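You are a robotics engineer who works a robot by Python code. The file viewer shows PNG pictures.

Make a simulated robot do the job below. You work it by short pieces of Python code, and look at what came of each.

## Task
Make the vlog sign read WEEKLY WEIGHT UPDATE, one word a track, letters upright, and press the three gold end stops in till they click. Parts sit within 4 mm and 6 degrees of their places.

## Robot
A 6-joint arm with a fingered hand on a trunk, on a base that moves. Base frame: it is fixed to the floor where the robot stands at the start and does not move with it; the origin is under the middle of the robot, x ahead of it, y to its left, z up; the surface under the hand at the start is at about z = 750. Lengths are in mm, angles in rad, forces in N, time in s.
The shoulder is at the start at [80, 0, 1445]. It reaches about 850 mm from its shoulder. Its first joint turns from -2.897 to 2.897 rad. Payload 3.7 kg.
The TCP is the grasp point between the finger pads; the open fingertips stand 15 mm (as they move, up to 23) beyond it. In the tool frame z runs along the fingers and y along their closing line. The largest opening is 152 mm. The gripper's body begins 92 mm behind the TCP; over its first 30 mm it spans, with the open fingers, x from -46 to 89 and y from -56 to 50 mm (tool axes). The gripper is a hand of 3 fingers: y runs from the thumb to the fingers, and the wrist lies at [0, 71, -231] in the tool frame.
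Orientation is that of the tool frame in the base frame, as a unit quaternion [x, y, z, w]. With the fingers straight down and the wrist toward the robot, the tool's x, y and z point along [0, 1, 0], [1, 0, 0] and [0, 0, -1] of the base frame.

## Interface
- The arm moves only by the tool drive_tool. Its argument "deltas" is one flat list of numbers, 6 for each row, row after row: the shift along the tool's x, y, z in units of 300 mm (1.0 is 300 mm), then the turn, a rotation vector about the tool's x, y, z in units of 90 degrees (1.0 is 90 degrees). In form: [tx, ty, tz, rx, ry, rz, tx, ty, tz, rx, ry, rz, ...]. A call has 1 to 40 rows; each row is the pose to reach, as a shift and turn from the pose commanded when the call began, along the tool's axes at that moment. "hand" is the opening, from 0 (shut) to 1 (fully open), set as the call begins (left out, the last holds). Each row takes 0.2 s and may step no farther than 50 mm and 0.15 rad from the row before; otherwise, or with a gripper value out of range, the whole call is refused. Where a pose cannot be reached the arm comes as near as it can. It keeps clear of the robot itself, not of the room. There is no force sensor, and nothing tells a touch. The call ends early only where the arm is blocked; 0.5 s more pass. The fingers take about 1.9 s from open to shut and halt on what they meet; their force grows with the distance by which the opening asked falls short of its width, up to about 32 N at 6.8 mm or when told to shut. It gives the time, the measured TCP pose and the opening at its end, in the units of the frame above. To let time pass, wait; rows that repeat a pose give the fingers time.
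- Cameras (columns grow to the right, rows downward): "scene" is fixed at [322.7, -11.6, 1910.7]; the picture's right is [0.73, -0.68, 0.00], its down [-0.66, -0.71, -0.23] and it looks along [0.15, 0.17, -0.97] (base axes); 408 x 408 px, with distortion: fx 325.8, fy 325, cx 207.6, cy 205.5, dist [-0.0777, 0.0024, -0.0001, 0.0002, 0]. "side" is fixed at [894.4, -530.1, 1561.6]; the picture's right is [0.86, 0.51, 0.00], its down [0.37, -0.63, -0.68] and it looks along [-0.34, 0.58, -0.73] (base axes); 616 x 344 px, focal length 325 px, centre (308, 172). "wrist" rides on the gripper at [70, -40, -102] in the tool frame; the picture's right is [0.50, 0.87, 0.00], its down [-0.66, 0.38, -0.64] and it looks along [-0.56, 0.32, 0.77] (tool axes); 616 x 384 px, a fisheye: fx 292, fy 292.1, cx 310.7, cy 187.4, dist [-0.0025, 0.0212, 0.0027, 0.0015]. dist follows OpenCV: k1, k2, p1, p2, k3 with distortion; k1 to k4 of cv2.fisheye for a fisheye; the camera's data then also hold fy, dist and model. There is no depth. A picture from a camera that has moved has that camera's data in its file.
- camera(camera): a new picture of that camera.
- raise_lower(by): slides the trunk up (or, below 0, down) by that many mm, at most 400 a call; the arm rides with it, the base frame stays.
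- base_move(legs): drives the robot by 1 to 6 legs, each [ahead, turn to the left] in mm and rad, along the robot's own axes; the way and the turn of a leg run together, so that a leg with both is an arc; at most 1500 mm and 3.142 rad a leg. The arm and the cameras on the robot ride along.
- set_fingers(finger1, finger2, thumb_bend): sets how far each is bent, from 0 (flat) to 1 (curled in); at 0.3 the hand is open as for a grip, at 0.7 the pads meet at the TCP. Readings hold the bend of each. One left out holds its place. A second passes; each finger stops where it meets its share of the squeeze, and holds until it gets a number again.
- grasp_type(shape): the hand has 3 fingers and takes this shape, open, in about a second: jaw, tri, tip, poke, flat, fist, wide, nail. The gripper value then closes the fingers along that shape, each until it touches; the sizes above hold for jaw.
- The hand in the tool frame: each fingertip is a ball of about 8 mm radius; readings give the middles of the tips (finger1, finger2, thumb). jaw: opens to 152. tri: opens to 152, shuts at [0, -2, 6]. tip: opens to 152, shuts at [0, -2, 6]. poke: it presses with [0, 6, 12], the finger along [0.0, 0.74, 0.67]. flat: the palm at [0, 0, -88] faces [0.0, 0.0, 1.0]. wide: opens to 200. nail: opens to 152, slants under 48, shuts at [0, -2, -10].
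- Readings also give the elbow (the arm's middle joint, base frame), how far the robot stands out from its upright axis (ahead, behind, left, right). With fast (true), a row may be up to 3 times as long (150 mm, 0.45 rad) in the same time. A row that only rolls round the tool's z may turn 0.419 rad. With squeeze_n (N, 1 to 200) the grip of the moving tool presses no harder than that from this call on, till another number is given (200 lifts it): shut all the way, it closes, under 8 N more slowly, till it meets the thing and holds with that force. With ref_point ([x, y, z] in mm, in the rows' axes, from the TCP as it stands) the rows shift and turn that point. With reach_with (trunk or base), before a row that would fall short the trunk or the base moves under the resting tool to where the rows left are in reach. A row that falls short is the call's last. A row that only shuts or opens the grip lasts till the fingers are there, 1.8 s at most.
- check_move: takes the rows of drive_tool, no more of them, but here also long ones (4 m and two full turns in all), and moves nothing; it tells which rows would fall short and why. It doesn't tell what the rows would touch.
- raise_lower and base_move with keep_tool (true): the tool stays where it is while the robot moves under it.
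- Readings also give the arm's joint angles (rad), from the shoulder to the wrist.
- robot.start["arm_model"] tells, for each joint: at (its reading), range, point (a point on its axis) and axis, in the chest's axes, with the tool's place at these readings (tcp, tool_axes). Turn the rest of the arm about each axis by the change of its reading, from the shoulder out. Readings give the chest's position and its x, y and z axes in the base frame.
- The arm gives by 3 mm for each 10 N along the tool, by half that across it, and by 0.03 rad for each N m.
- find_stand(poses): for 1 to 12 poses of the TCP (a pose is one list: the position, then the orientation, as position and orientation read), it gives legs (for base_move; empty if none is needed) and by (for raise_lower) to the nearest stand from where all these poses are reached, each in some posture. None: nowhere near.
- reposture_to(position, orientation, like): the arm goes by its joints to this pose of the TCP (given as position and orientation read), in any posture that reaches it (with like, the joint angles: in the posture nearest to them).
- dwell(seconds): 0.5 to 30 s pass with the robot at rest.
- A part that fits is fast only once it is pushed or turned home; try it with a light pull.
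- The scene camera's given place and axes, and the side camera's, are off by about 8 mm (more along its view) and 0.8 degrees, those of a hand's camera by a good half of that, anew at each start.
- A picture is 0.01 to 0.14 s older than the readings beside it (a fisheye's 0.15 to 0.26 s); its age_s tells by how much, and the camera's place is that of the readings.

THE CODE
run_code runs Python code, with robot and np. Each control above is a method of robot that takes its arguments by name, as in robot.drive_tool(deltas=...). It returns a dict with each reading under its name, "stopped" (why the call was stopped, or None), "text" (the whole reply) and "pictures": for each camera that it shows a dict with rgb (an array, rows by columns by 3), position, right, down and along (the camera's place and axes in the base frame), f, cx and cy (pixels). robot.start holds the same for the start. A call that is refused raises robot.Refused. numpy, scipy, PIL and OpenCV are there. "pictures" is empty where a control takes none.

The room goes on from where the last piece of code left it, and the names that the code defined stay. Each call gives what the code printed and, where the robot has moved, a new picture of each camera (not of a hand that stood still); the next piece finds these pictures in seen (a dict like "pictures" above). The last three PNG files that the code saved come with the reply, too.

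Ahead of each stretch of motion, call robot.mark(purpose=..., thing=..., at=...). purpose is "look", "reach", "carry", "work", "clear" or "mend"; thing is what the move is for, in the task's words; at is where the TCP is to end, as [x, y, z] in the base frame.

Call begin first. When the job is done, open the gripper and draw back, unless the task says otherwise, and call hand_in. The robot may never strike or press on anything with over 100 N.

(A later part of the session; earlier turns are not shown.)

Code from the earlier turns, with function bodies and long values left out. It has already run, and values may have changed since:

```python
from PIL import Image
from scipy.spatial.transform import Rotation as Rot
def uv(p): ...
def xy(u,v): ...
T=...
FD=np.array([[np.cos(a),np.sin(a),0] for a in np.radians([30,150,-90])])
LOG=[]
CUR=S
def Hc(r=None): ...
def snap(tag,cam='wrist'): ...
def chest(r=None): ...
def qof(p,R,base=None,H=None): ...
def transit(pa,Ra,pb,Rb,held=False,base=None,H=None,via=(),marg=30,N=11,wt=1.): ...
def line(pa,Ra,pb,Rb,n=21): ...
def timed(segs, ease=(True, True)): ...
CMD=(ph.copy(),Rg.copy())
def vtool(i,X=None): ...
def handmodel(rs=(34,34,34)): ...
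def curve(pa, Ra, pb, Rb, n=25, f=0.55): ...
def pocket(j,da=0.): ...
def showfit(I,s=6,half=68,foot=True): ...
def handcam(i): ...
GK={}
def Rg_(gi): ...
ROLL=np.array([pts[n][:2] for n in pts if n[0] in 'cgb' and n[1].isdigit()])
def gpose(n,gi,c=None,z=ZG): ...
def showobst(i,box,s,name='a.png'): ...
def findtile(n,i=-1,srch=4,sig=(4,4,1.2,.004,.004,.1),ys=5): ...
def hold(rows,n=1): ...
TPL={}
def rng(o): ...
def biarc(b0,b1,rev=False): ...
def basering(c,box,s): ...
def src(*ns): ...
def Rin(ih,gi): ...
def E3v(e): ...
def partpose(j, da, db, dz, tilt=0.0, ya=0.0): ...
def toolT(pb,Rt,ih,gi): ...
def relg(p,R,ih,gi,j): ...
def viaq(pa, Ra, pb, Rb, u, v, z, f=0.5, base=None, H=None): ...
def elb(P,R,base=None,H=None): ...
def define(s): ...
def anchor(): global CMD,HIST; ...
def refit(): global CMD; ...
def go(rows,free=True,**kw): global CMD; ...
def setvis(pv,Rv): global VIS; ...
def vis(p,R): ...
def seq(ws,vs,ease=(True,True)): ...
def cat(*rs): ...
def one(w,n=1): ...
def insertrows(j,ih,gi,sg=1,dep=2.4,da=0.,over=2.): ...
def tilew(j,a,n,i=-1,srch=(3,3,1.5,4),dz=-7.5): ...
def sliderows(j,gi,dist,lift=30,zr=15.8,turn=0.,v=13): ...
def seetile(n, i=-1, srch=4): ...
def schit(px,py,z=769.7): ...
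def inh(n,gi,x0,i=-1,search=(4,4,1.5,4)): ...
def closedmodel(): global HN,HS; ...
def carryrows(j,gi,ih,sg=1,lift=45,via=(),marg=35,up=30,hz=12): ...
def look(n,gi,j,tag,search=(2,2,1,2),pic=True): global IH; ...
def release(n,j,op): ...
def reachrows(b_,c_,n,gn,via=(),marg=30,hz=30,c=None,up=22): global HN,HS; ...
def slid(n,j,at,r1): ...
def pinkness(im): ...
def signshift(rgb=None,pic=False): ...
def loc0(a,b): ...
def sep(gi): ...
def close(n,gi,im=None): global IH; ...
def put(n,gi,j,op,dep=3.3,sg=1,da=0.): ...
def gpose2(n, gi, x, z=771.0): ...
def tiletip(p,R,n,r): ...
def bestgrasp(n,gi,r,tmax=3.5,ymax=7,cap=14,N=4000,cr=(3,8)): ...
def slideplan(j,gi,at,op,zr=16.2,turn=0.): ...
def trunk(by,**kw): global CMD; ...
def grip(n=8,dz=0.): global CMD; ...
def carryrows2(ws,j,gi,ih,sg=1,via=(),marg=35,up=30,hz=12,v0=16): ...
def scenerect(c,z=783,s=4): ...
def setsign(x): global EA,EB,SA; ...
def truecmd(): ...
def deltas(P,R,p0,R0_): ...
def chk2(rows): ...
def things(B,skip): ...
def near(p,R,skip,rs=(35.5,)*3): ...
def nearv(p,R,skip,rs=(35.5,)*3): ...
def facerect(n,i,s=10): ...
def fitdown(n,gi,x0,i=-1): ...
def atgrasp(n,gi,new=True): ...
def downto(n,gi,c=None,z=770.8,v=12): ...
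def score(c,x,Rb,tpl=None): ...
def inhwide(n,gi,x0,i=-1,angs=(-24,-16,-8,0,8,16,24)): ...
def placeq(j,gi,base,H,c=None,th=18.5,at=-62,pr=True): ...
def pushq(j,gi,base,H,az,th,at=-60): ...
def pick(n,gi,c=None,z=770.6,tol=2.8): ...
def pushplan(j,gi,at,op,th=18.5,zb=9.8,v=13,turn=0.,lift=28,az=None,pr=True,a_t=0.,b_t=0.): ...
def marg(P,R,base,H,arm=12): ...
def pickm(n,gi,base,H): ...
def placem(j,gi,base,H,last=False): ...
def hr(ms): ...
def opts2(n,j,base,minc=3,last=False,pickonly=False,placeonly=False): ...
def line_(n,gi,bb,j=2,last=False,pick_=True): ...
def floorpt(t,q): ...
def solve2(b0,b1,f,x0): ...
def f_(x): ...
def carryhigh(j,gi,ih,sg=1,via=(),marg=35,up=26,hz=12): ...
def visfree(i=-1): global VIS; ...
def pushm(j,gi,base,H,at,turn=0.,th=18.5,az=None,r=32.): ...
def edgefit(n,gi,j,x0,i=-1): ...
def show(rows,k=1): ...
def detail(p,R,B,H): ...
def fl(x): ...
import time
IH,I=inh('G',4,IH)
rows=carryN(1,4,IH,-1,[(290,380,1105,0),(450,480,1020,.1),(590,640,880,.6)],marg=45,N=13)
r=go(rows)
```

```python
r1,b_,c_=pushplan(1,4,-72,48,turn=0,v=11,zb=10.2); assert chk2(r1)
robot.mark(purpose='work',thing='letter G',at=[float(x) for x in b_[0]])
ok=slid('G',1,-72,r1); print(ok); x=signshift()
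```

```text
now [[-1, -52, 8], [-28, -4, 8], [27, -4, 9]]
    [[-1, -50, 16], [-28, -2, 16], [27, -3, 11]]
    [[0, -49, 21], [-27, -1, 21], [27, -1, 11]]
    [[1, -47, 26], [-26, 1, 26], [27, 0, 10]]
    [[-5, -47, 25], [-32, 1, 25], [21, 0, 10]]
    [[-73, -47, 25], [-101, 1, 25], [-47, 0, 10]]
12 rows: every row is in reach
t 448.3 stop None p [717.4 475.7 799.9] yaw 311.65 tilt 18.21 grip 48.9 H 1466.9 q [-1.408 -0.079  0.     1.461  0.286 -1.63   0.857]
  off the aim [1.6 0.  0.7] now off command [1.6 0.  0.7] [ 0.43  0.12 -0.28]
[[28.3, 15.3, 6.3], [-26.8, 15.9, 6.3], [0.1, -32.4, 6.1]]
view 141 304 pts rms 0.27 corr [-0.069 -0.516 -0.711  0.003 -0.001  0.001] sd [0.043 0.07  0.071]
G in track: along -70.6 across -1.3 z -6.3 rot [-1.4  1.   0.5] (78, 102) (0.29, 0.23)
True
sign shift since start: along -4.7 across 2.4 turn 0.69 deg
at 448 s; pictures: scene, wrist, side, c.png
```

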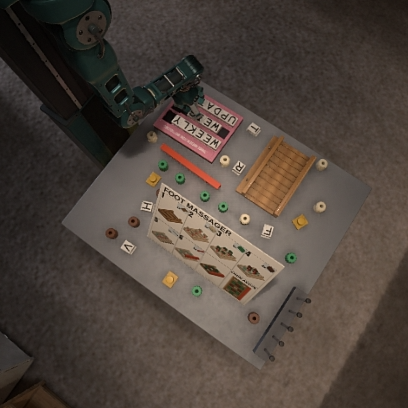

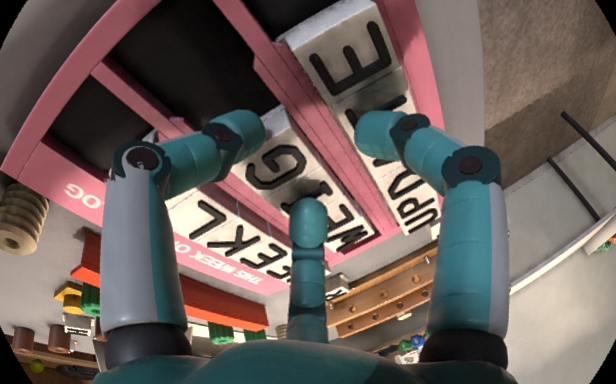

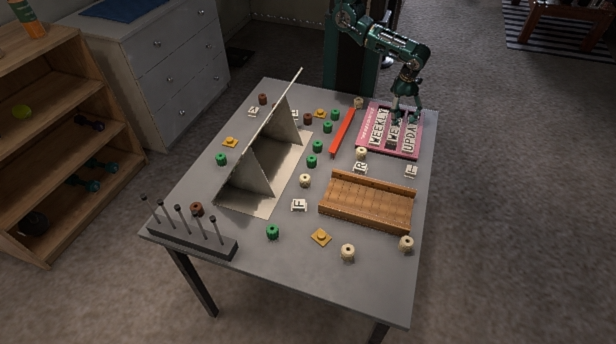

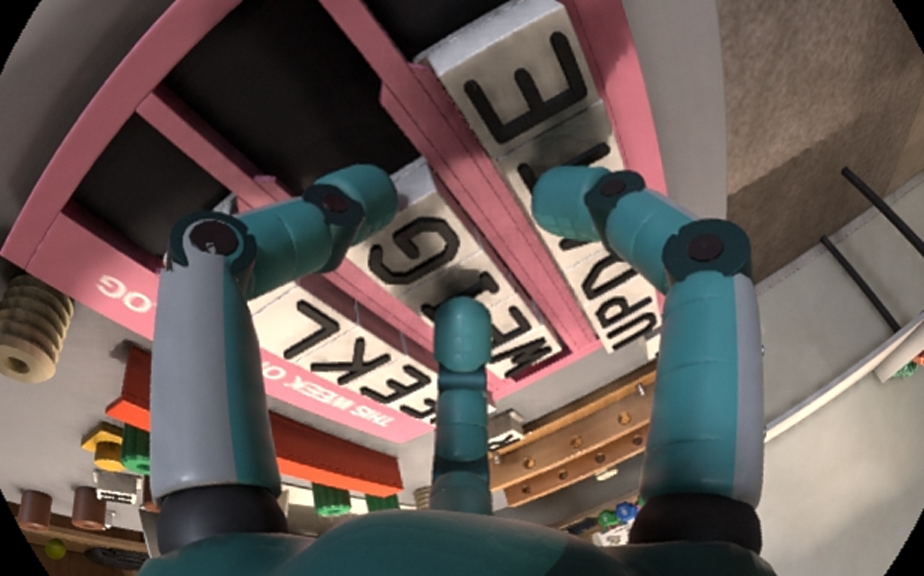

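```python
BL=chest(); H_=Hc(); HS,HN=handmodel((35,35,35))
i=[k for k,c in enumerate(LOG) if c.get('tag')=='Yhov'][0]
t_=T['H'].copy()
x,a,I=findtile('H',i,srch=5); Image.fromarray(showfit(I,6,50)).save('b.png')
for fl_ in (0,180):
    T['H']=t_+[0,0,fl_]
    for gi in range(12):
        if GK[gi][1]==2: continue
        p,R=gpose('H',gi,z=771); m=pickm('H',gi,BL,H_); pm=placem(1,gi,BL,H_)
        if m[0]>0: print(fl_,gi,GK[gi],'pick %.2f q6 %.2f'%m,'place %.2f q6 %.2f %s'%pm,near(p,R,'H',(35.5 if GK[gi][1]%2==0 else 33.3,)*3),detail(p,R,BL,H_))
T['H']=t_
```

```text
H at [325.386 323.966 752.673] up 122.9 moved [-4.614 -3.034] [20  4 22 22] rms 0.22
0 0 (2, 3) pick 0.58 q6 1.30 place 0.06 q6 -2.95 -1 back/side card:10(body-128) roll:3(f0_-30) (0.68, 1.45, 99, 12, 2, 'f0_-30', 1.3)
0 2 (1, 1) pick 0.06 q6 0.56 place 0.68 q6 1.61 +1 back/side card:2(brk) roll:4(f2_-30) (0.19, 1.29, 89, 10, 2, 'brk', 0.56)
0 10 (0, 1) pick 0.51 q6 2.40 place 0.56 q6 -1.46 +1 back/side card:12(f2_-44) roll:4(f1_-30) (0.61, 1.56, 82, 12, 3, 'f1_-30', 2.4)
0 11 (1, 0) pick 0.75 q6 1.67 place 0.67 q6 -1.91 +1 back/flat card:18(body-128) roll:15(f1_-16) (0.79, 1.53, 97, 12, 14, 'f1_-16', 1.67)
180 3 (2, 0) pick 0.56 q6 -2.34 place 0.40 q6 1.28 +1 back/flat card:13(body-104) roll:4(f2_-16) (0.66, 1.55, 44, 12, 3, 'f2_-16', -2.34)
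180 4 (0, 3) pick 0.51 q6 2.40 place 0.25 q6 0.87 -1 back/side card:12(f2_-44) roll:4(f1_-30) (0.61, 1.56, 82, 12, 3, 'f1_-30', 2.4)
180 6 (2, 1) pick 0.58 q6 1.30 place -0.07 q6 0.08 -1  card:10(body-128) roll:3(f0_-30) (0.68, 1.45, 99, 12, 2, 'f0_-30', 1.3)
180 7 (0, 0) pick 0.27 q6 0.94 place 0.03 q6 -0.30 -1 flat card:-15(cam) roll:4(f0_-16) (0.38, 1.35, 102, 10, -15, 'cam', 0.94)
180 8 (1, 3) pick 0.06 q6 0.56 place 0.18 q6 -0.75 -1 back/side card:2(brk) roll:4(f2_-30) (0.19, 1.29, 89, 10, 2, 'brk', 0.56)
180 11 (1, 0) pick 0.05 q6 -0.55 place 0.67 q6 -1.91 +1 back/flat card:6(fl0.7) roll:4(f1_-16) (0.19, 1.26, 12, 11, 3, 'f1_-16', -0.55)
at 448 s; pictures: b.png
```

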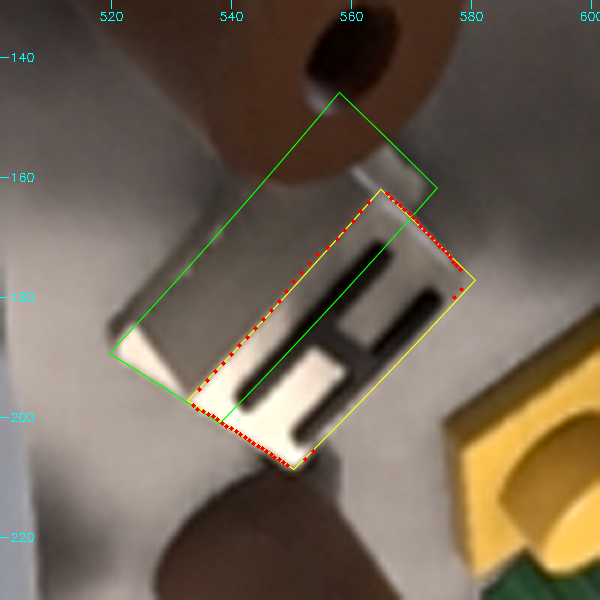

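```python
T['H']=np.array([328.5,326,122.3])
HS,HN=handmodel((35.5,)*3)
pg,Rg=gpose('H',11,z=771); hv=(pg+[0,0,34],Rg); ap=(pg+[0,0,60],Rg); print(near(pg,Rg,'H'),'|',near(*hv,'H'),'|',near(*ap,'H'))
cands=[]
for via in ([(430,680,850,.5)],[(520,620,900,.3),(400,560,1060,.7),(270,600,1080,1.),(215,660,930,1.)]):
    t0=time.time()
    P,RR=transit(*c_,*ap,via=[viaq(*c_,*ap,*v) for v in via],marg=40,N=13)
    rw=hold(timed([(*line(*b_,*c_),20),(P,RR,42),(*line(*ap,*hv),14)])); pathclr(rw,False); show(rw); chk2(rw); cands.append(rw); print(time.time()-t0)
```

```text
card:17(body-128) roll:15(f1_-16) | card:7(f2_-60) | card:-3(f2_-44)
transit: clearance [ 19.  51.  81. 100.  64.  36.  39.  43.  39.  42.  -3.] min -3 max tilt 31 z [827. 881. 934. 891. 844. 831.] q6 0.90>1.84 lim 0.05
   ok lim 0.05 card -3 (row 32, f2_-44); roll 20 (row 34, f1_5); floor 6 (row 0, f2_5)
[[640, 721, 814, 80, 2, 19, 33, 88], [638, 721, 828, 80, -3, 18, 28, 91], [632, 714, 833, 78, -9, 17, 27, 94], [622, 705, 839, 75, -16, 15, 26, 98], [613, 696, 846, 70, -23, 12, 25, 102], [603, 686, 853, 64, -28, 10, 23, 106], [593, 677, 860, 58, -32, 9, 22, 110], [583, 668, 867, 50, -33, 7, 21, 114], [573, 658, 874, 43, -33, 6, 19, 117], [563, 649, 881, 36, -32, 6, 18, 121], [552, 640, 889, 29, -28, 7, 16, 125], [541, 631, 896, 24, -23, 8, 15, 129], [530, 623, 904, 20, -16, 10, 13, 133], [518, 615, 911, 18, -9, 12, 11, 138], [507, 607, 918, 17, -2, 14, 9, 143], [496, 600, 925, 18, 5, 17, 8, 148], [485, 594, 930, 19, 12, 19, 7, 153], [474, 591, 935, 20, 19, 22, 6, 157], [464, 592, 938, 17, 29, 25, 5, 160], [455, 595, 939, 14, 41, 28, 5, 162], [446, 602, 936, 11, 57, 30, 5, 161], [438, 612, 926, 10, 78, 31, 5, 157], [433, 626, 910, 13, 103, 30, 7, 150], [431, 638, 893, 15, 124, 27, 12, 146], [427, 647, 878, 14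, 139, 24, 22, 146], [417, 656, 866, 15, 151, 19, 32, 148], [405, 668, 856, 25, 164, 15, 39, 147], [389, 680, 848, 42, 173, 12, 43, 146], [365, 688, 844, 56, 174, 9, 49, 148], [328, 688, 845, 61, 162, 6, 55, 156], [288, 676, 845, 56, 141, 4, 62, 167], [255, 660, 836, 48, 117, 1, 69, 178], [238, 648, 830, 45, 103, 0, 73, 184], [238, 648, 816, 46, 98, 0, 74, 180], [238, 648, 805, 47, 95, 0, 75, 177], [238, 648, 805, 47, 95, 0, 75, 177]]
36 rows: every row is in reach
22.052192449569702
transit: clearance [ 19.  65. 111. 136.  97.  49.  40.  39.  41.  29.  -3.] min -3 max tilt 19 z [ 827.  912. 1002. 1078. 1003.  831.] q6 0.90>1.84 lim 0.04
   ok lim 0.04 card -3 (row 32, f2_-44); roll 20 (row 34, f1_5); floor 6 (row 0, f2_5)
[[640, 721, 813, 80, 2, 19, 33, 88], [638, 721, 829, 79, -3, 18, 27, 91], [630, 712, 837, 78, -11, 17, 26, 95], [618, 699, 848, 73, -21, 16, 23, 100], [606, 688, 859, 67, -29, 14, 21, 105], [593, 675, 871, 60, -36, 13, 18, 110], [580, 663, 883, 52, -40, 12, 16, 115], [567, 650, 894, 44, -41, 11, 14, 119], [554, 638, 906, 36, -40, 10, 12, 124], [541, 626, 918, 28, -38, 10, 10, 129], [528, 613, 931, 22, -33, 9, 9, 134], [514, 601, 943, 18, -27, 9, 7, 139], [500, 590, 955, 15, -20, 9, 6, 144], [485, 578, 968, 14, -13, 9, 6, 150], [470, 567, 980, 15, -6, 9, 5, 156], [454, 557, 993, 17, 0, 10, 5, 162], [438, 547, 1006, 22, 6, 10, 5, 168], [420, 537, 1019, 28, 10, 11, 5, 175], [401, 529, 1033, 37, 13, 12, 5, 182], [381, 522, 1046, 46, 14, 12, 5, 190], [359, 516, 1058, 57, 12, 13, 5, 197], [335, 514, 1069, 66, 9, 13, 5, 204], [310, 517, 1077, 73, 6, 13, 5, 210], [284, 527, 1079, 75, 5, 13, 4, 214], [258, 547, 1073, 73, 10, 12, 5, 214], [238, 576, 1054, 66, 26, 10, 6, 208], [227, 606, 1028, 62, 48, 7, 9, 199], [222, 634, 998, 62, 72, 5, 15, 189], [224, 656, 963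, 65, 95, 4, 24, 178], [230, 670, 924, 67, 114, 3, 38, 170], [236, 671, 884, 62, 120, 2, 52, 170], [237, 658, 849, 51, 111, 1, 67, 178], [238, 648, 830, 45, 102, 0, 73, 184], [238, 648, 816, 46, 98, 0, 74, 180], [238, 648, 805, 47, 95, 0, 75, 177], [238, 648, 805, 47, 95, 0, 75, 177]]
36 rows: every row is in reach
11.997472047805786
at 448 s; pictures: scene, wrist, side
```

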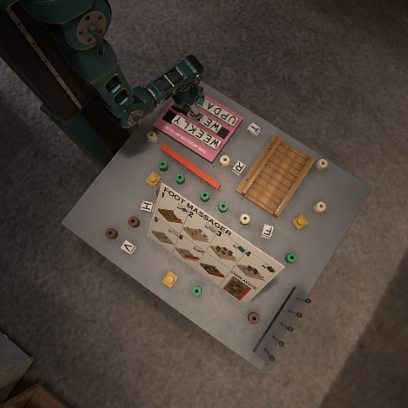

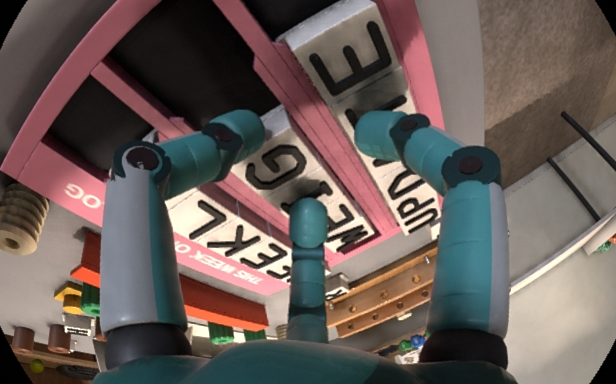

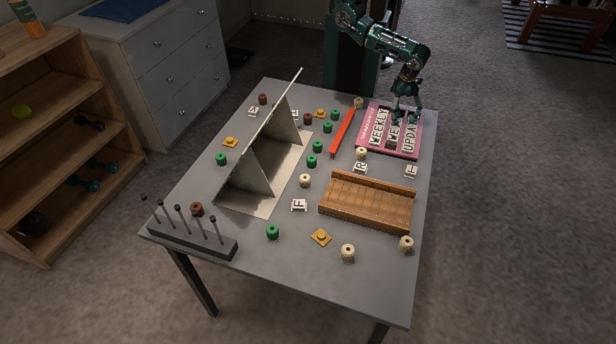

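```python
print(uv(ROLL).round(0).tolist())
EU=np.r_[xy(1,0)-xy(0,0),0]; EV=np.r_[xy(0,1)-xy(0,0),0]
for dz in (0,10,20,34,48,62,76):
    best=[]
    for du in range(-24,41,4):
        for dv in range(-8,49,4):
            if dz<18 and (du or dv): continue
            if np.hypot(du,dv)>(dz-16)*1.0+.1 and (du or dv): continue
            p=pg+EU*du+EV*dv+[0,0,dz]; best.append((nearv(p,Rg,'H',(35.5,)*3)-.1*np.hypot(du,dv),du,dv))
    b=max(best); print(dz,np.round(b,1),near(pg+EU*b[1]+EV*b[2]+[0,0,dz],Rg,'H'))
```

```text
[[459.0, 793.0], [392.0, 688.0], [386.0, 606.0], [384.0, 493.0], [388.0, 418.0], [396.0, 329.0], [537.0, 511.0], [734.0, 207.0], [589.0, 130.0], [374.0, 121.0], [138.0, 112.0], [95.0, 325.0], [161.0, 647.0], [82.0, 687.0], [301.0, 627.0]]
0 [15.2  0.   0. ] card:17(body-128) roll:15(f1_-16)
10 [15.2  0.   0. ] card:15(f2_-60) roll:16(f1_-5)
20 [13.6  0.   4. ] card:14(f2_-60) roll:20(f1_-5)
34 [20.2 12.  12. ] 
48 [26.8 20.  24. ] 
62 [36.4 12.  44. ] 
76 [43.9 36.  48. ]
at 448 s; pictures: none, as the robot has not moved
```

```python
O=lambda du,dv,dz:(pg+EU*du+EV*dv+[0,0,dz],Rg)
ap=O(30,40,62); hv=O(10,13,32)
cands=[]
for via in ([(520,680,860,.2),(400,690,850,.6)],):
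    t0=time.time()
    P,RR=transit(*c_,*ap,via=[viaq(*c_,*ap,*v) for v in via],marg=33,N=11)
    rw=hold(timed([(*line(*b_,*c_),20),(P,RR,42),(*line(*ap,*hv),14)])); pathclr(rw,False); show(rw); chk2(rw); cands.append(rw); print(time.time()-t0)
```

```text
transit: clearance [19. 41. 62. 74. 75. 40. 31. 34. 34. 38. 36.] min 19 max tilt 23 z [827. 861. 901. 899. 847. 833.] q6 0.90>1.59 lim 0.05
   ok lim 0.05 card 22 (row 34, f2_-44); roll 25 (row 34, f1_5); floor 6 (row 0, f2_5)
[[640, 721, 814, 80, 2, 19, 33, 88], [638, 721, 828, 80, -3, 18, 28, 91], [631, 713, 831, 78, -9, 17, 27, 94], [621, 703, 836, 74, -17, 15, 26, 97], [611, 693, 841, 70, -23, 13, 26, 101], [600, 683, 846, 64, -29, 11, 25, 104], [589, 673, 851, 56, -32, 9, 24, 107], [578, 663, 856, 49, -34, 8, 23, 110], [566, 653, 862, 41, -34, 6, 22, 113], [555, 643, 867, 34, -31, 6, 21, 116], [543, 634, 873, 27, -27, 6, 20, 119], [530, 626, 880, 22, -22, 7, 18, 123], [517, 617, 886, 18, -15, 8, 16, 126], [504, 609, 893, 16, -7, 10, 13, 130], [491, 603, 899, 15, 1, 11, 11, 134], [478, 598, 906, 15, 8, 14, 9, 139], [466, 594, 912, 15, 16, 16, 8, 143], [452, 594, 915, 15, 25, 18, 6, 147], [438, 598, 915, 13, 38, 20, 5, 147], [426, 606, 910, 11, 54, 22, 5, 145], [416, 615, 903, 11, 73, 23, 5, 141], [409, 626, 893, 12, 94, 22, 8, 137], [403, 638, 882, 16, 116, 20, 13, 133], [397, 649, 870, 22, 136, 17, 19, 129], [391, 659, 860, 29, 154, 13, 28, 127], [383, 668, 852, 38, 169, 9, 36, 126], [371, 676, 846, 48, 178, 6, 45, 128], [353, 681, 842, 58, 180, 4, 49, 132], [329, 685, 839, 65, 173, 2, 52, 139], [300, 688, 836, 69, 160, 1, 56, 149], [276, 688, 834, 71, 147, 0, 61, 156], [265, 684, 829, 67, 138, 0, 63, 161], [259, 676, 820, 59, 128, 0, 66, 165], [253, 667, 810, 54, 117, 0, 69, 168], [248, 661, 803, 51, 107, 0, 72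, 170], [248, 661, 803, 51, 107, 0, 72, 170]]
36 rows: every row is in reach
16.618127822875977
at 448 s; pictures: scene, wrist, side
```

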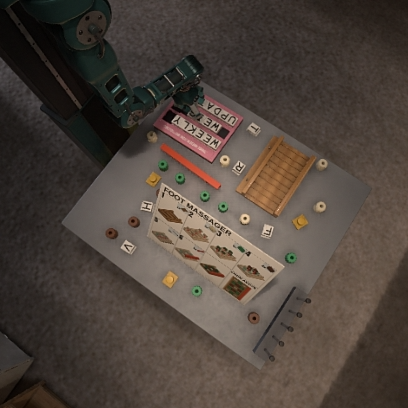

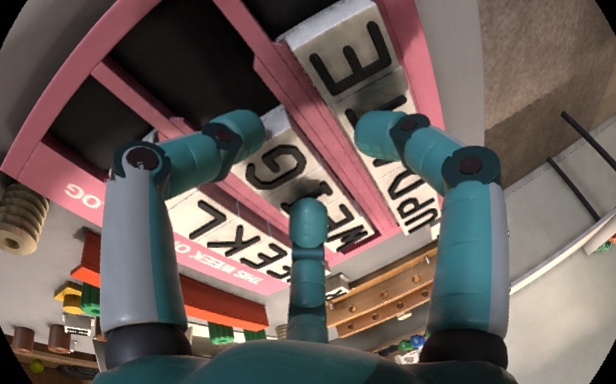

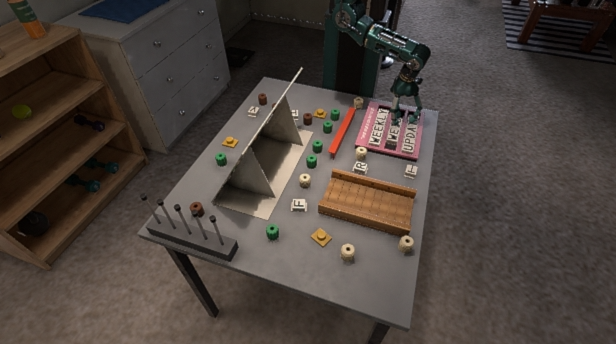

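```python
robot.mark(purpose='reach',thing='letter H',at=[float(x) for x in pg])
r=go(cands[0],hand=55/152,squeeze_n=200)
snap('Hhov'); x,I=seetile('H',srch=5); Image.fromarray(np.hstack([showfit(I,4,65),facerect('H',len(LOG)-1)])).save('b.png'); showobst(len(LOG)-1,[60,0,560,384],2)
```

```text
t 455.8 stop None p [342.2 343.5 802.6] yaw 92.52 tilt 0.26 grip 56.3 H 1466.9 q [ 1.311 -0.435  0.     1.716  0.731 -1.086  1.691]
  off the aim [ 0.4 -0.9 -0.4] now off command [ 0.3 -0.6 -0.2] [-0.2   0.12  0.21]
H at [330.717 325.258 750.754] up 123.2 moved [ 2.217 -0.742] [22 20 20 22] rms 0.31
   all edges [330.887 325.392 750.338] up 123.2 (90, 0) (0.21, 0)
H at [330.721 325.259 750.747] up 123.2 moved [-0.166 -0.133] [22 20 20 22] rms 0.31
   letter box -11.1 12.7 -15.6 15.0 centroid 0.73 -0.33
at 456 s; pictures: scene, wrist, side, b.png, a.png
```

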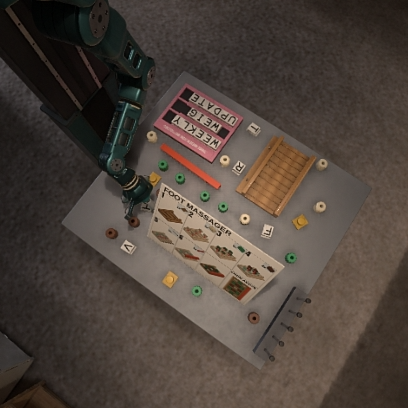

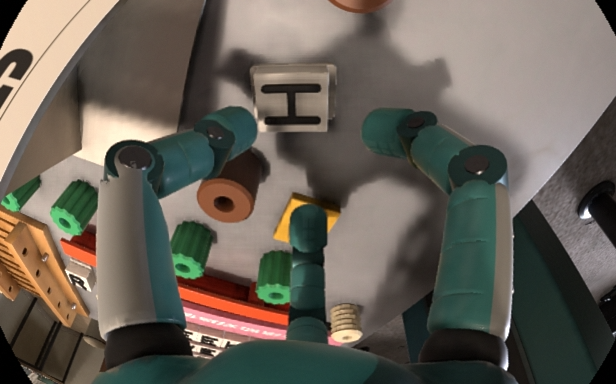

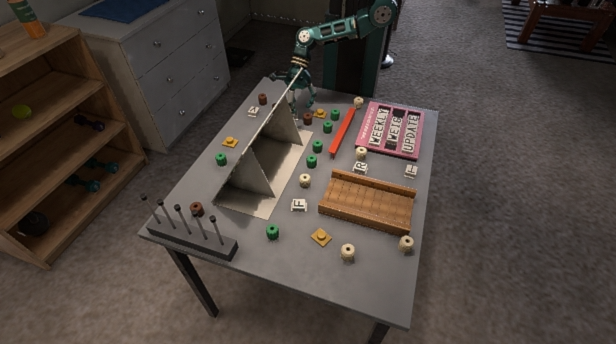

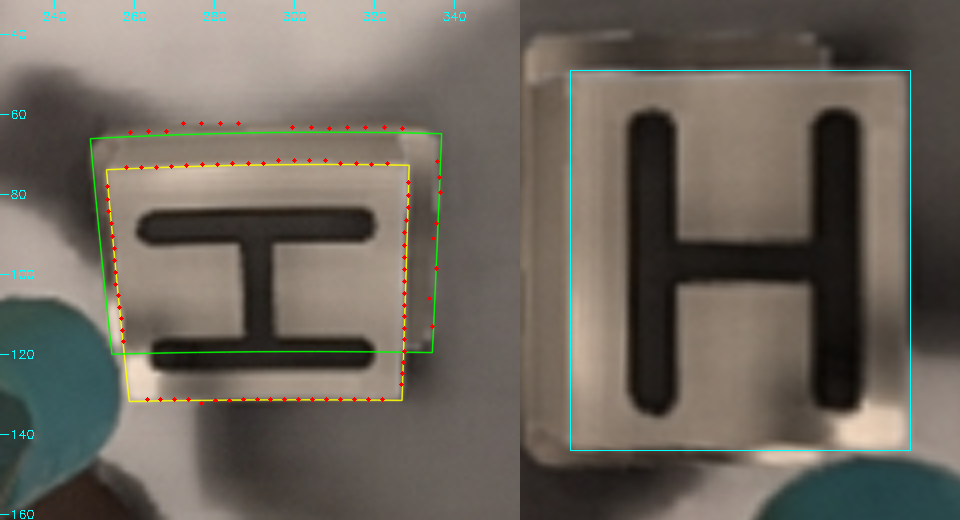

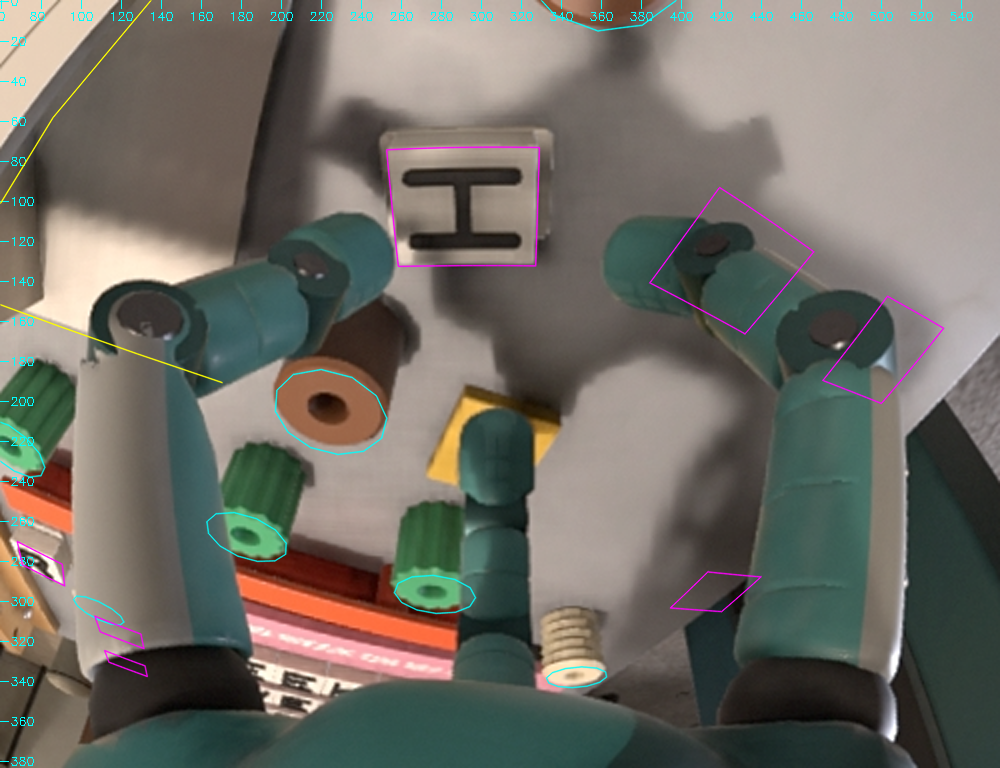

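```python
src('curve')
pg,Rg=gpose('H',11,None,770.6); P,RR=curve(*CMD,pg,Rg)
for p,R in list(zip(P,RR))[::3]: print((uv(p[:2])-uv(pg[:2])).round(1),(p[2]-pg[2]).round(1),near(p,R,'H',(36,)*3),'tile %.1f'%tiletip(p,R,'H',36)[0])
```

```text
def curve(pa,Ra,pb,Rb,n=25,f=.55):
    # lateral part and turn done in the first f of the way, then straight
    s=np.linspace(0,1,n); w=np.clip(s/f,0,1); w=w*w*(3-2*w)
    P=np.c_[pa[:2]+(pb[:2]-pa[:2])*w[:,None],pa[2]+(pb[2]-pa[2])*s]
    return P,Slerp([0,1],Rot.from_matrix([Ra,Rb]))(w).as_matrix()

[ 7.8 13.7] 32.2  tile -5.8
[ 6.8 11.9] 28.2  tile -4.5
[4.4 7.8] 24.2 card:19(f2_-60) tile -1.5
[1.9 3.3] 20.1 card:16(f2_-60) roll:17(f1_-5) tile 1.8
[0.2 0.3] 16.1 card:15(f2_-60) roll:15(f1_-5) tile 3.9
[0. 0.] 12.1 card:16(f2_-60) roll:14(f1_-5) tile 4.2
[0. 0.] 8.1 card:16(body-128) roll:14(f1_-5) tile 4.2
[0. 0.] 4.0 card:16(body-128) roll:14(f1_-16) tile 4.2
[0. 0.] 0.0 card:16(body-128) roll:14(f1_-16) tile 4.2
at 456 s; pictures: none, as the robot has not moved
```

```python
ok=pick('H',11); print(ok)
```

```text
t 457.2 stop None p [336.6 330.1 770.6] yaw 92.86 tilt 0.49 grip 56.3 H 1466.9 q [ 1.225 -0.358  0.     1.532  0.759 -0.956  1.672]
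  off the aim [0.1 0.7 0.2] now off command [0.1 0.5 0. ] [ 0.18  0.36 -0.12]
in hand frame [ 5.743 -3.087 19.831] [-0.  -0.6 -0.7] expected [ 5.816 -4.122 19.636] (97, 0) (0.09, 0) 129
t 458.3 stop None p [336.9 330.2 770.6] yaw 92.86 tilt 0.49 grip 42.5 H 1466.8 q [ 1.227 -0.358  0.     1.532  0.759 -0.958  1.672]
  off the aim [0.4 0.6 0. ] now off command [0.4 0.6 0. ] [ 0.18  0.36 -0.12]
tips [[28.0, 14.8, 5.6], [-20.9, 11.7, 6.4], [-0.6, -29.3, 6.2]] [0.58, 0.62, 0.59]
  waiting [[28.0, 14.8, 5.6], [-14.8, 7.6, 5.2], [-0.6, -29.3, 6.2]] sep 52.5
  waiting [[28.0, 14.8, 5.6], [-6.5, 3.8, 6.9], [-0.6, -29.3, 6.2]] sep 52.5
  waiting [[27.0, 14.6, 5.8], [-3.2, 2.0, 4.2], [-0.3, -28.2, 6.4]] sep 50.7
held: [17.437 -8.484 19.673] [ 0.1 -0.5 -0.7] (56, 129) (0.15, 0.22)
True
at 460 s; pictures: scene, wrist, side, b.png
```

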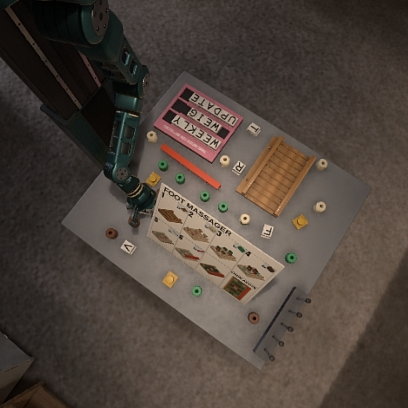

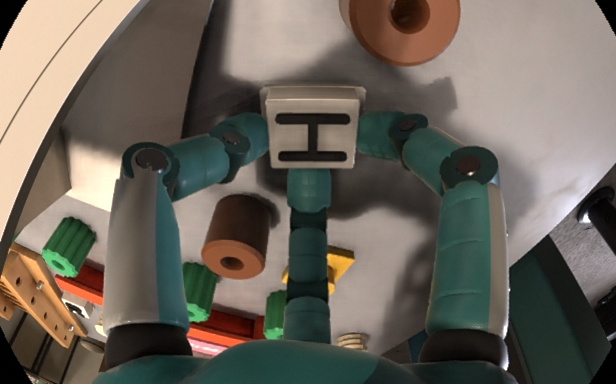

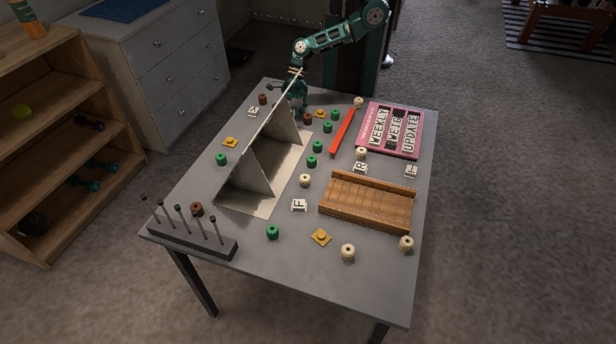

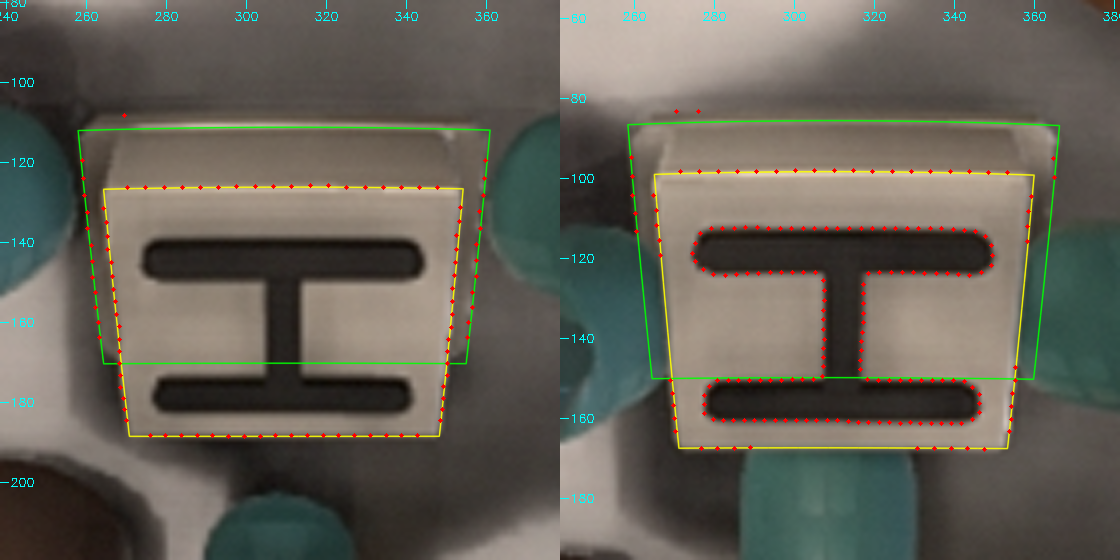

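```python
p0,R0=CMD; O=lambda du,dv,dz:(p0+EU*du+EV*dv+[0,0,dz],R0)
ws=[O(0,2,16),O(8,13,36),O(26,38,68)]
cands=[]
for via,mg in (([(400,690,860,.1),(520,620,880,.45),(590,690,870,.8)],34),):
    t0=time.time(); rw=carryrows2(ws,1,11,IH,1,via=via,marg=mg,up=26); pathclr(rw); show(rw); chk2(rw); cands.append(rw); print(time.time()-t0)
```

```text
way out [16. 17. 17. 15. 13. 12. 14. 18. 23. 29. 35.]
transit: clearance [35. 30. 47. 27. 65. 70. 60. 55. 49. 42. 23.] min 23 max tilt 29 z [839. 867. 905. 873. 857. 829.] q6 1.62>-2.15 lim 0.05
   ok lim 0.05 card 18 (row 0, f2_-60); roll 13 (row 2, held); floor -19 (row 0, held)
[[240, 649, 784, 50, 87, 0, 78, 170], [243, 654, 798, 50, 98, 0, 75, 171], [250, 662, 810, 51, 111, 0, 71, 170], [260, 676, 829, 59, 131, 0, 65, 166], [274, 687, 838, 68, 146, 0, 61, 157], [296, 689, 837, 70, 159, 1, 57, 143], [317, 688, 838, 72, 171, 2, 53, 129], [335, 683, 840, 72, 179, 3, 50, 116], [350, 676, 843, 70, 182, 5, 43, 106], [361, 667, 846, 67, 181, 8, 36, 97], [369, 658, 850, 60, 175, 12, 29, 90], [374, 648, 855, 52, 166, 15, 22, 85], [378, 638, 861, 43, 154, 18, 16, 81], [380, 627, 869, 32, 139, 20, 11, 80], [383, 615, 877, 22, 121, 22, 8, 80], [388, 600, 886, 14, 102, 24, 6, 81], [396, 586, 894, 9, 83, 25, 5, 82], [406, 573, 900, 7, 65, 26, 5, 82], [417, 562, 905, 8, 50, 26, 5, 81], [429, 553, 908, 10, 37, 26, 5, 79], [440, 547, 908, 13, 27, 26, 5, 75], [451, 542, 908, 17, 19, 26, 5, 70], [461, 540, 907, 19, 13, 26, 5, 64], [471, 539, 905, 21, 8, 26, 5, 58], [480, 541, 902, 22, 3, 27, 5, 50], [489, 544, 899, 23, -1, 27, 5, 42], [497, 549, 896, 22, -4, 28, 5, 33], [504, 555, 892, 22, -8, 28, 5, 24], [511, 562, 889, 22, -11, 28, 5, 15], [517, 569, 886, 22, -15, 29, 5, 6], [523, 576, 883, 23, -18, 29, 5, -3], [528, 583, 880, 24, -21, 29,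 5, -12], [533, 590, 878, 26, -24, 28, 6, -21], [538, 597, 876, 28, -26, 28, 6, -29], [543, 604, 874, 30, -29, 27, 6, -38], [548, 612, 873, 32, -32, 27, 7, -46], [552, 620, 871, 35, -35, 26, 8, -54], [556, 627, 869, 37, -37, 25, 10, -62], [560, 635, 868, 39, -40, 25, 11, -69], [564, 643, 866, 42, -42, 24, 13, -76], [568, 652, 865, 45, -45, 23, 15, -84], [571, 660, 864, 48, -47, 22, 17, -91], [575, 668, 862, 51, -48, 21, 20, -98], [579, 676, 861, 55, -50, 20, 22, -105], [582, 684, 860, 58, -51, 19, 25, -111], [586, 693, 859, 62, -51, 18, 28, -118], [589, 701, 858, 65, -52, 17, 31, -125], [593, 709, 856, 69, -52, 16, 34, -132], [596, 718, 855, 72, -51, 14, 38, -139], [599, 726, 854, 75, -50, 13, 41, -145], [603, 735, 853, 78, -49, 12, 45, -152], [606, 744, 851, 81, -47, 11, 49, -159], [609, 753, 849, 83, -45, 10, 53, -166], [612, 762, 847, 85, -43, 9, 57, -174], [614, 771, 844, 87, -41, 9, 62, -181], [617, 780, 840, 88, -38, 8, 66, -189], [620, 789, 837, 89, -35, 8, 71, -197], [623, 798, 834, 90, -32, 7, 76, -204], [625, 805, 831, 91, -29, 7, 81, -211], [627, 810, 828, 91, -28, 7, 83, -214], [627, 810, 814, 89, -24, 7, 88, -211], [627, 810, 803, 88, -21, 7, 91, -209], [627, 810, 803, 88, -21, 7, 91, -209]]
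63 rows: would fall short: row 33 (row 33: the arm is stretched; short by 14.0 mm and 4.66 rad; another posture of the arm reaches the last pose; with reach_with the robot looks for a place from which the rows are in reach)
19.204774856567383
at 460 s; pictures: scene, wrist, side
```

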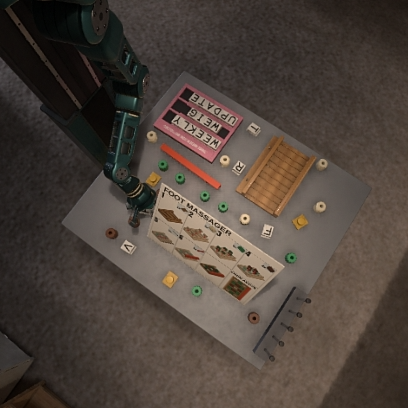

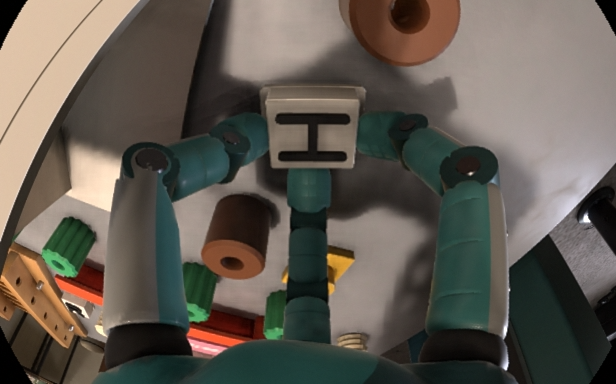

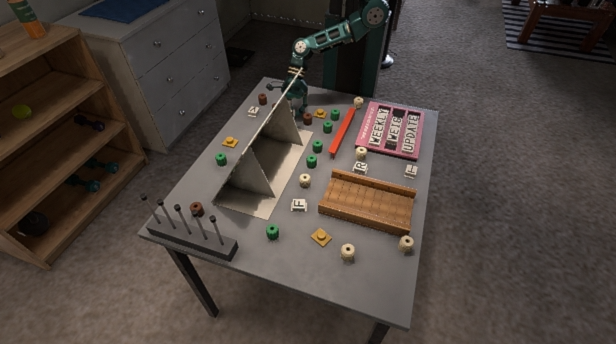

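```python
rw=cands[0]; assert chk2((rw[0][:40],rw[1][:40]))
robot.mark(purpose='carry',thing='letter H',at=[float(x) for x in rw[0][-1]])
r=go(rw); print(r['fingertips'])
d=look('H',11,1,'hov',search=(3,3,1.5,4))
```

```text
40 rows: every row is in reach
t 466.8 stop None p [627.2 311.5 883.6] yaw 293.79 tilt 28.35 grip 31.9 H 1466.9 q [-0.298 -0.274  0.     1.911  0.312 -1.962 -0.03 ]
t 473.7 stop None p [686.2 562.5 802. ] yaw 160.87 tilt 7.24 grip 32.1 H 1466.8 q [-1.932 -0.169  0.     1.545 -0.553 -1.086 -2.089]
  off the aim [ 0.2  0.6 -1.2] now off command [ 0.2  0.5 -0.9] [ 0.33 -0.02 -0.1 ]
[[25.7, 15.1, 5.4], [-0.7, -0.2, 1.6], [-0.3, -28.2, 6.4]]
view 145 143 pts rms 0.26 corr [ 1.03   0.643  0.432 -0.001  0.001  0.001] sd [0.099 0.184 0.108]
held: [12.055 -6.037 20.478] [ 0.1 -3.   0.2] (34, 19) (0.19, 0.18)
part vs pocket: along 6.65 across -0.31 above rim 10.47 | rot about along 5.6 across -2.4 yaw -1.1 | TCP above rim 30.6
at 474 s; pictures: scene, wrist, side, b.png
```

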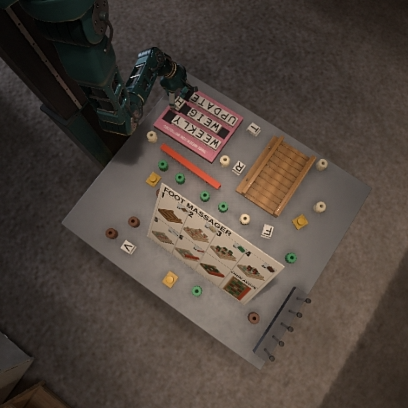

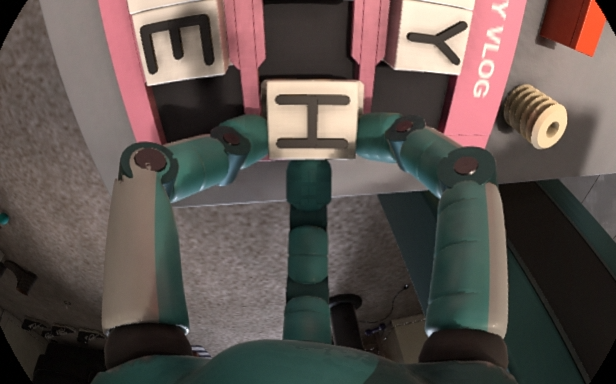

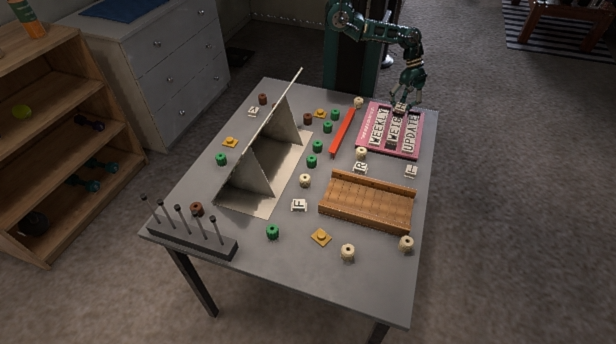

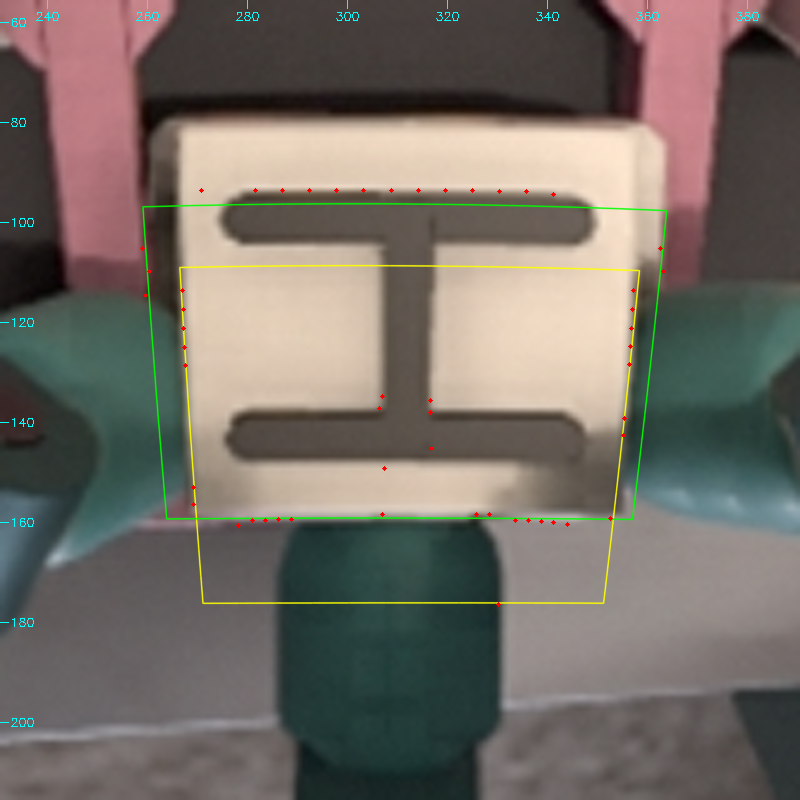

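```python
i=len(LOG)-1
x,I=inhwide('H',11,np.array([19.5,-9.7,19.7,0,0,0]),i); IH=x
pv,Rv=vtool(i); d=relg(pv,Rv,x,11,1); Image.fromarray(showfit(I,5,80)).save('b.png')
```

```text
-24 638 [ 19.754 -10.32   22.03 ] [-4.6 -9.9 -0.3] (71, 85) (0.23, 0.22)
   -16 639 [ 19.764 -10.303  22.053] [-4.7 -9.8 -0.4] (71, 85) (0.25, 0.22)
   -8 643 [ 19.769 -10.356  22.007] [-4.5 -9.8 -0.3] (74, 85) (0.27, 0.22)
   0 496 [ 21.846 -11.919  21.717] [ 1.5 -1.5  0.6] (36, 95) (0.36, 0.23)
   8 472 [ 25.028 -13.289  18.893] [ 4.5  6.9 -0.6] (32, 97) (0.31, 0.23)
   16 475 [ 24.381 -12.95   19.858] [ 4.2  6.2 -0.6] (38, 97) (0.41, 0.23)
   24 474 [ 25.319 -13.487  18.376] [ 4.7  7.1 -0.6] (34, 98) (0.45, 0.24)
part vs pocket: along -2.19 across 0.11 above rim 8.99 | rot about along 6.2 across -10.6 yaw -1.1 | TCP above rim 30.6
at 474 s; pictures: b.png
```

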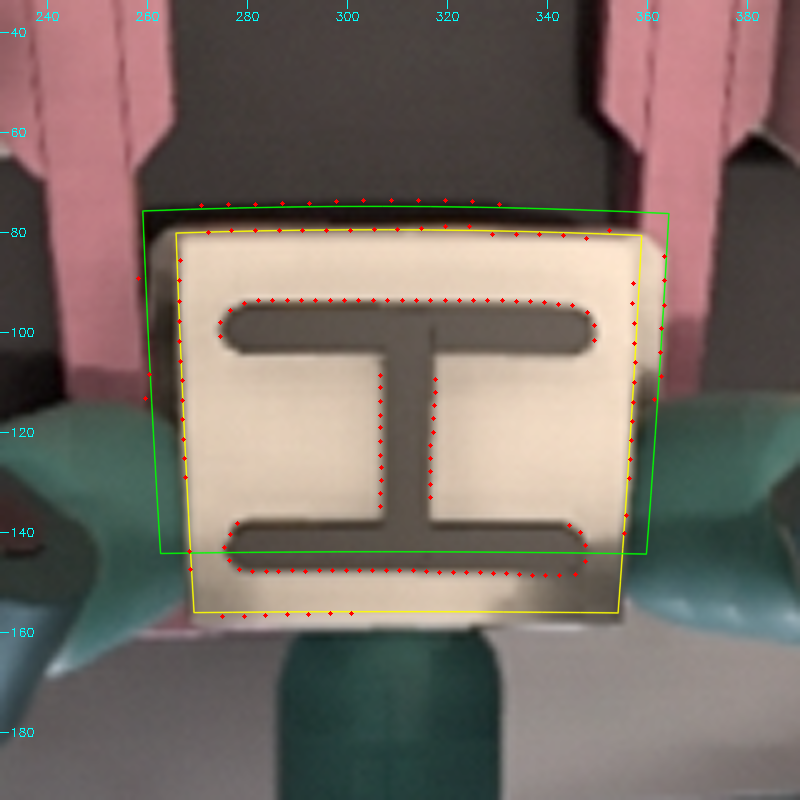

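```python
define('''
def facefit(c,x0,Rb,tpl,sig=(5,5,5,.3,.3,.1)):
    sig=np.array(sig,float); raw=sampler(c); x=np.array(x0,float); P0,D0,C=rectedges(TW,TL_,TH)
    for rad in(3,2.5,2,1.5):
        Rm,t=place(x,Rb); q,nq,ok,gm=eobs(c,raw,P0,D0,Rm,t,rad); q2,n2,ok2,g2=eobs(c,raw,tpl[0],tpl[1],Rm,t,rad,True)
        P=np.vstack([P0,tpl[0]]); q=np.vstack([q,q2]); nq=np.vstack([nq,n2]); ok=np.r_[ok,ok2]
        def f(y):
            Rm,t=place(y,Rb); return np.r_[((proj(c,P[ok]@Rm.T+t)-q[ok])*nq[ok]).sum(1)/.4,(y-x0)/sig]
        o=least_squares(f,x,loss='soft_l1',x_scale=sig); x=o.x
    sd=np.sqrt(np.diag(np.linalg.inv(o.jac.T@o.jac)))
    return x,dict(q=q[ok],cnt=(int(ok[:88].sum()),int(ok[88:].sum())),rms=round(float(np.median(np.abs(o.fun[:-6]))*.4),2),c=c,Rb=Rb,C=C,x=x,sd=sd)
''')
c=handcam(i); t=np.array(CUR['fingertips']); piv=t[[0,2]].mean(0); ax=np.cross(FD[1],[0,0,1.]); x0=np.array([19.5,-9.7,19.7,0,0,0]); res=[]
for a in (-26,-22,-18,-14,-10):
    Rr=Rot.from_rotvec(ax*np.radians(a)); xs=np.r_[piv+Rr.apply(x0[:3]-piv),Rr.as_rotvec()]
    x,I=facefit(c,xs,Rg_(11),TPL['H']); res.append((x,I)); print(a,x[:3],np.degrees(x[3:]).round(1),I['cnt'],I['rms'],I['sd'][:3],np.degrees(I['sd'][3:]).round(1))
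x,I=max(res,key=lambda a:sum(a[1]['cnt'])-a[1]['rms']*50); relg(pv,Rv,x,11,1); Image.fromarray(showfit(I,5,80)).save('b.png')
```

```text
-26 [17.147 -9.388 20.476] [ -7.5 -18.2  -0. ] (66, 79) 0.22 [0.279 0.283 0.173] [0.9 0.9 0.3]
-22 [14.263 -5.473 18.286] [-16.6 -22.5  -2.8] (38, 59) 0.35 [0.465 0.341 0.384] [1.3 1.5 0.4]
-18 [14.676 -6.876 19.504] [-11.5 -19.3  -1.1] (48, 66) 0.29 [0.344 0.335 0.246] [1.1 1.1 0.4]
-14 [11.652 -4.475 16.122] [-20.8 -31.6  -0.6] (46, 69) 0.32 [0.198 0.249 0.49 ] [0.9 1.  0.2]
-10 [14.855 -6.775 19.691] [-11.6 -18.5  -1.4] (48, 62) 0.32 [0.359 0.328 0.247] [1.1 1.1 0.4]
part vs pocket: along 0.56 across -0.59 above rim 10.44 | rot about along 4.5 across -19.3 yaw -1.9 | TCP above rim 30.6
at 474 s; pictures: b.png
```

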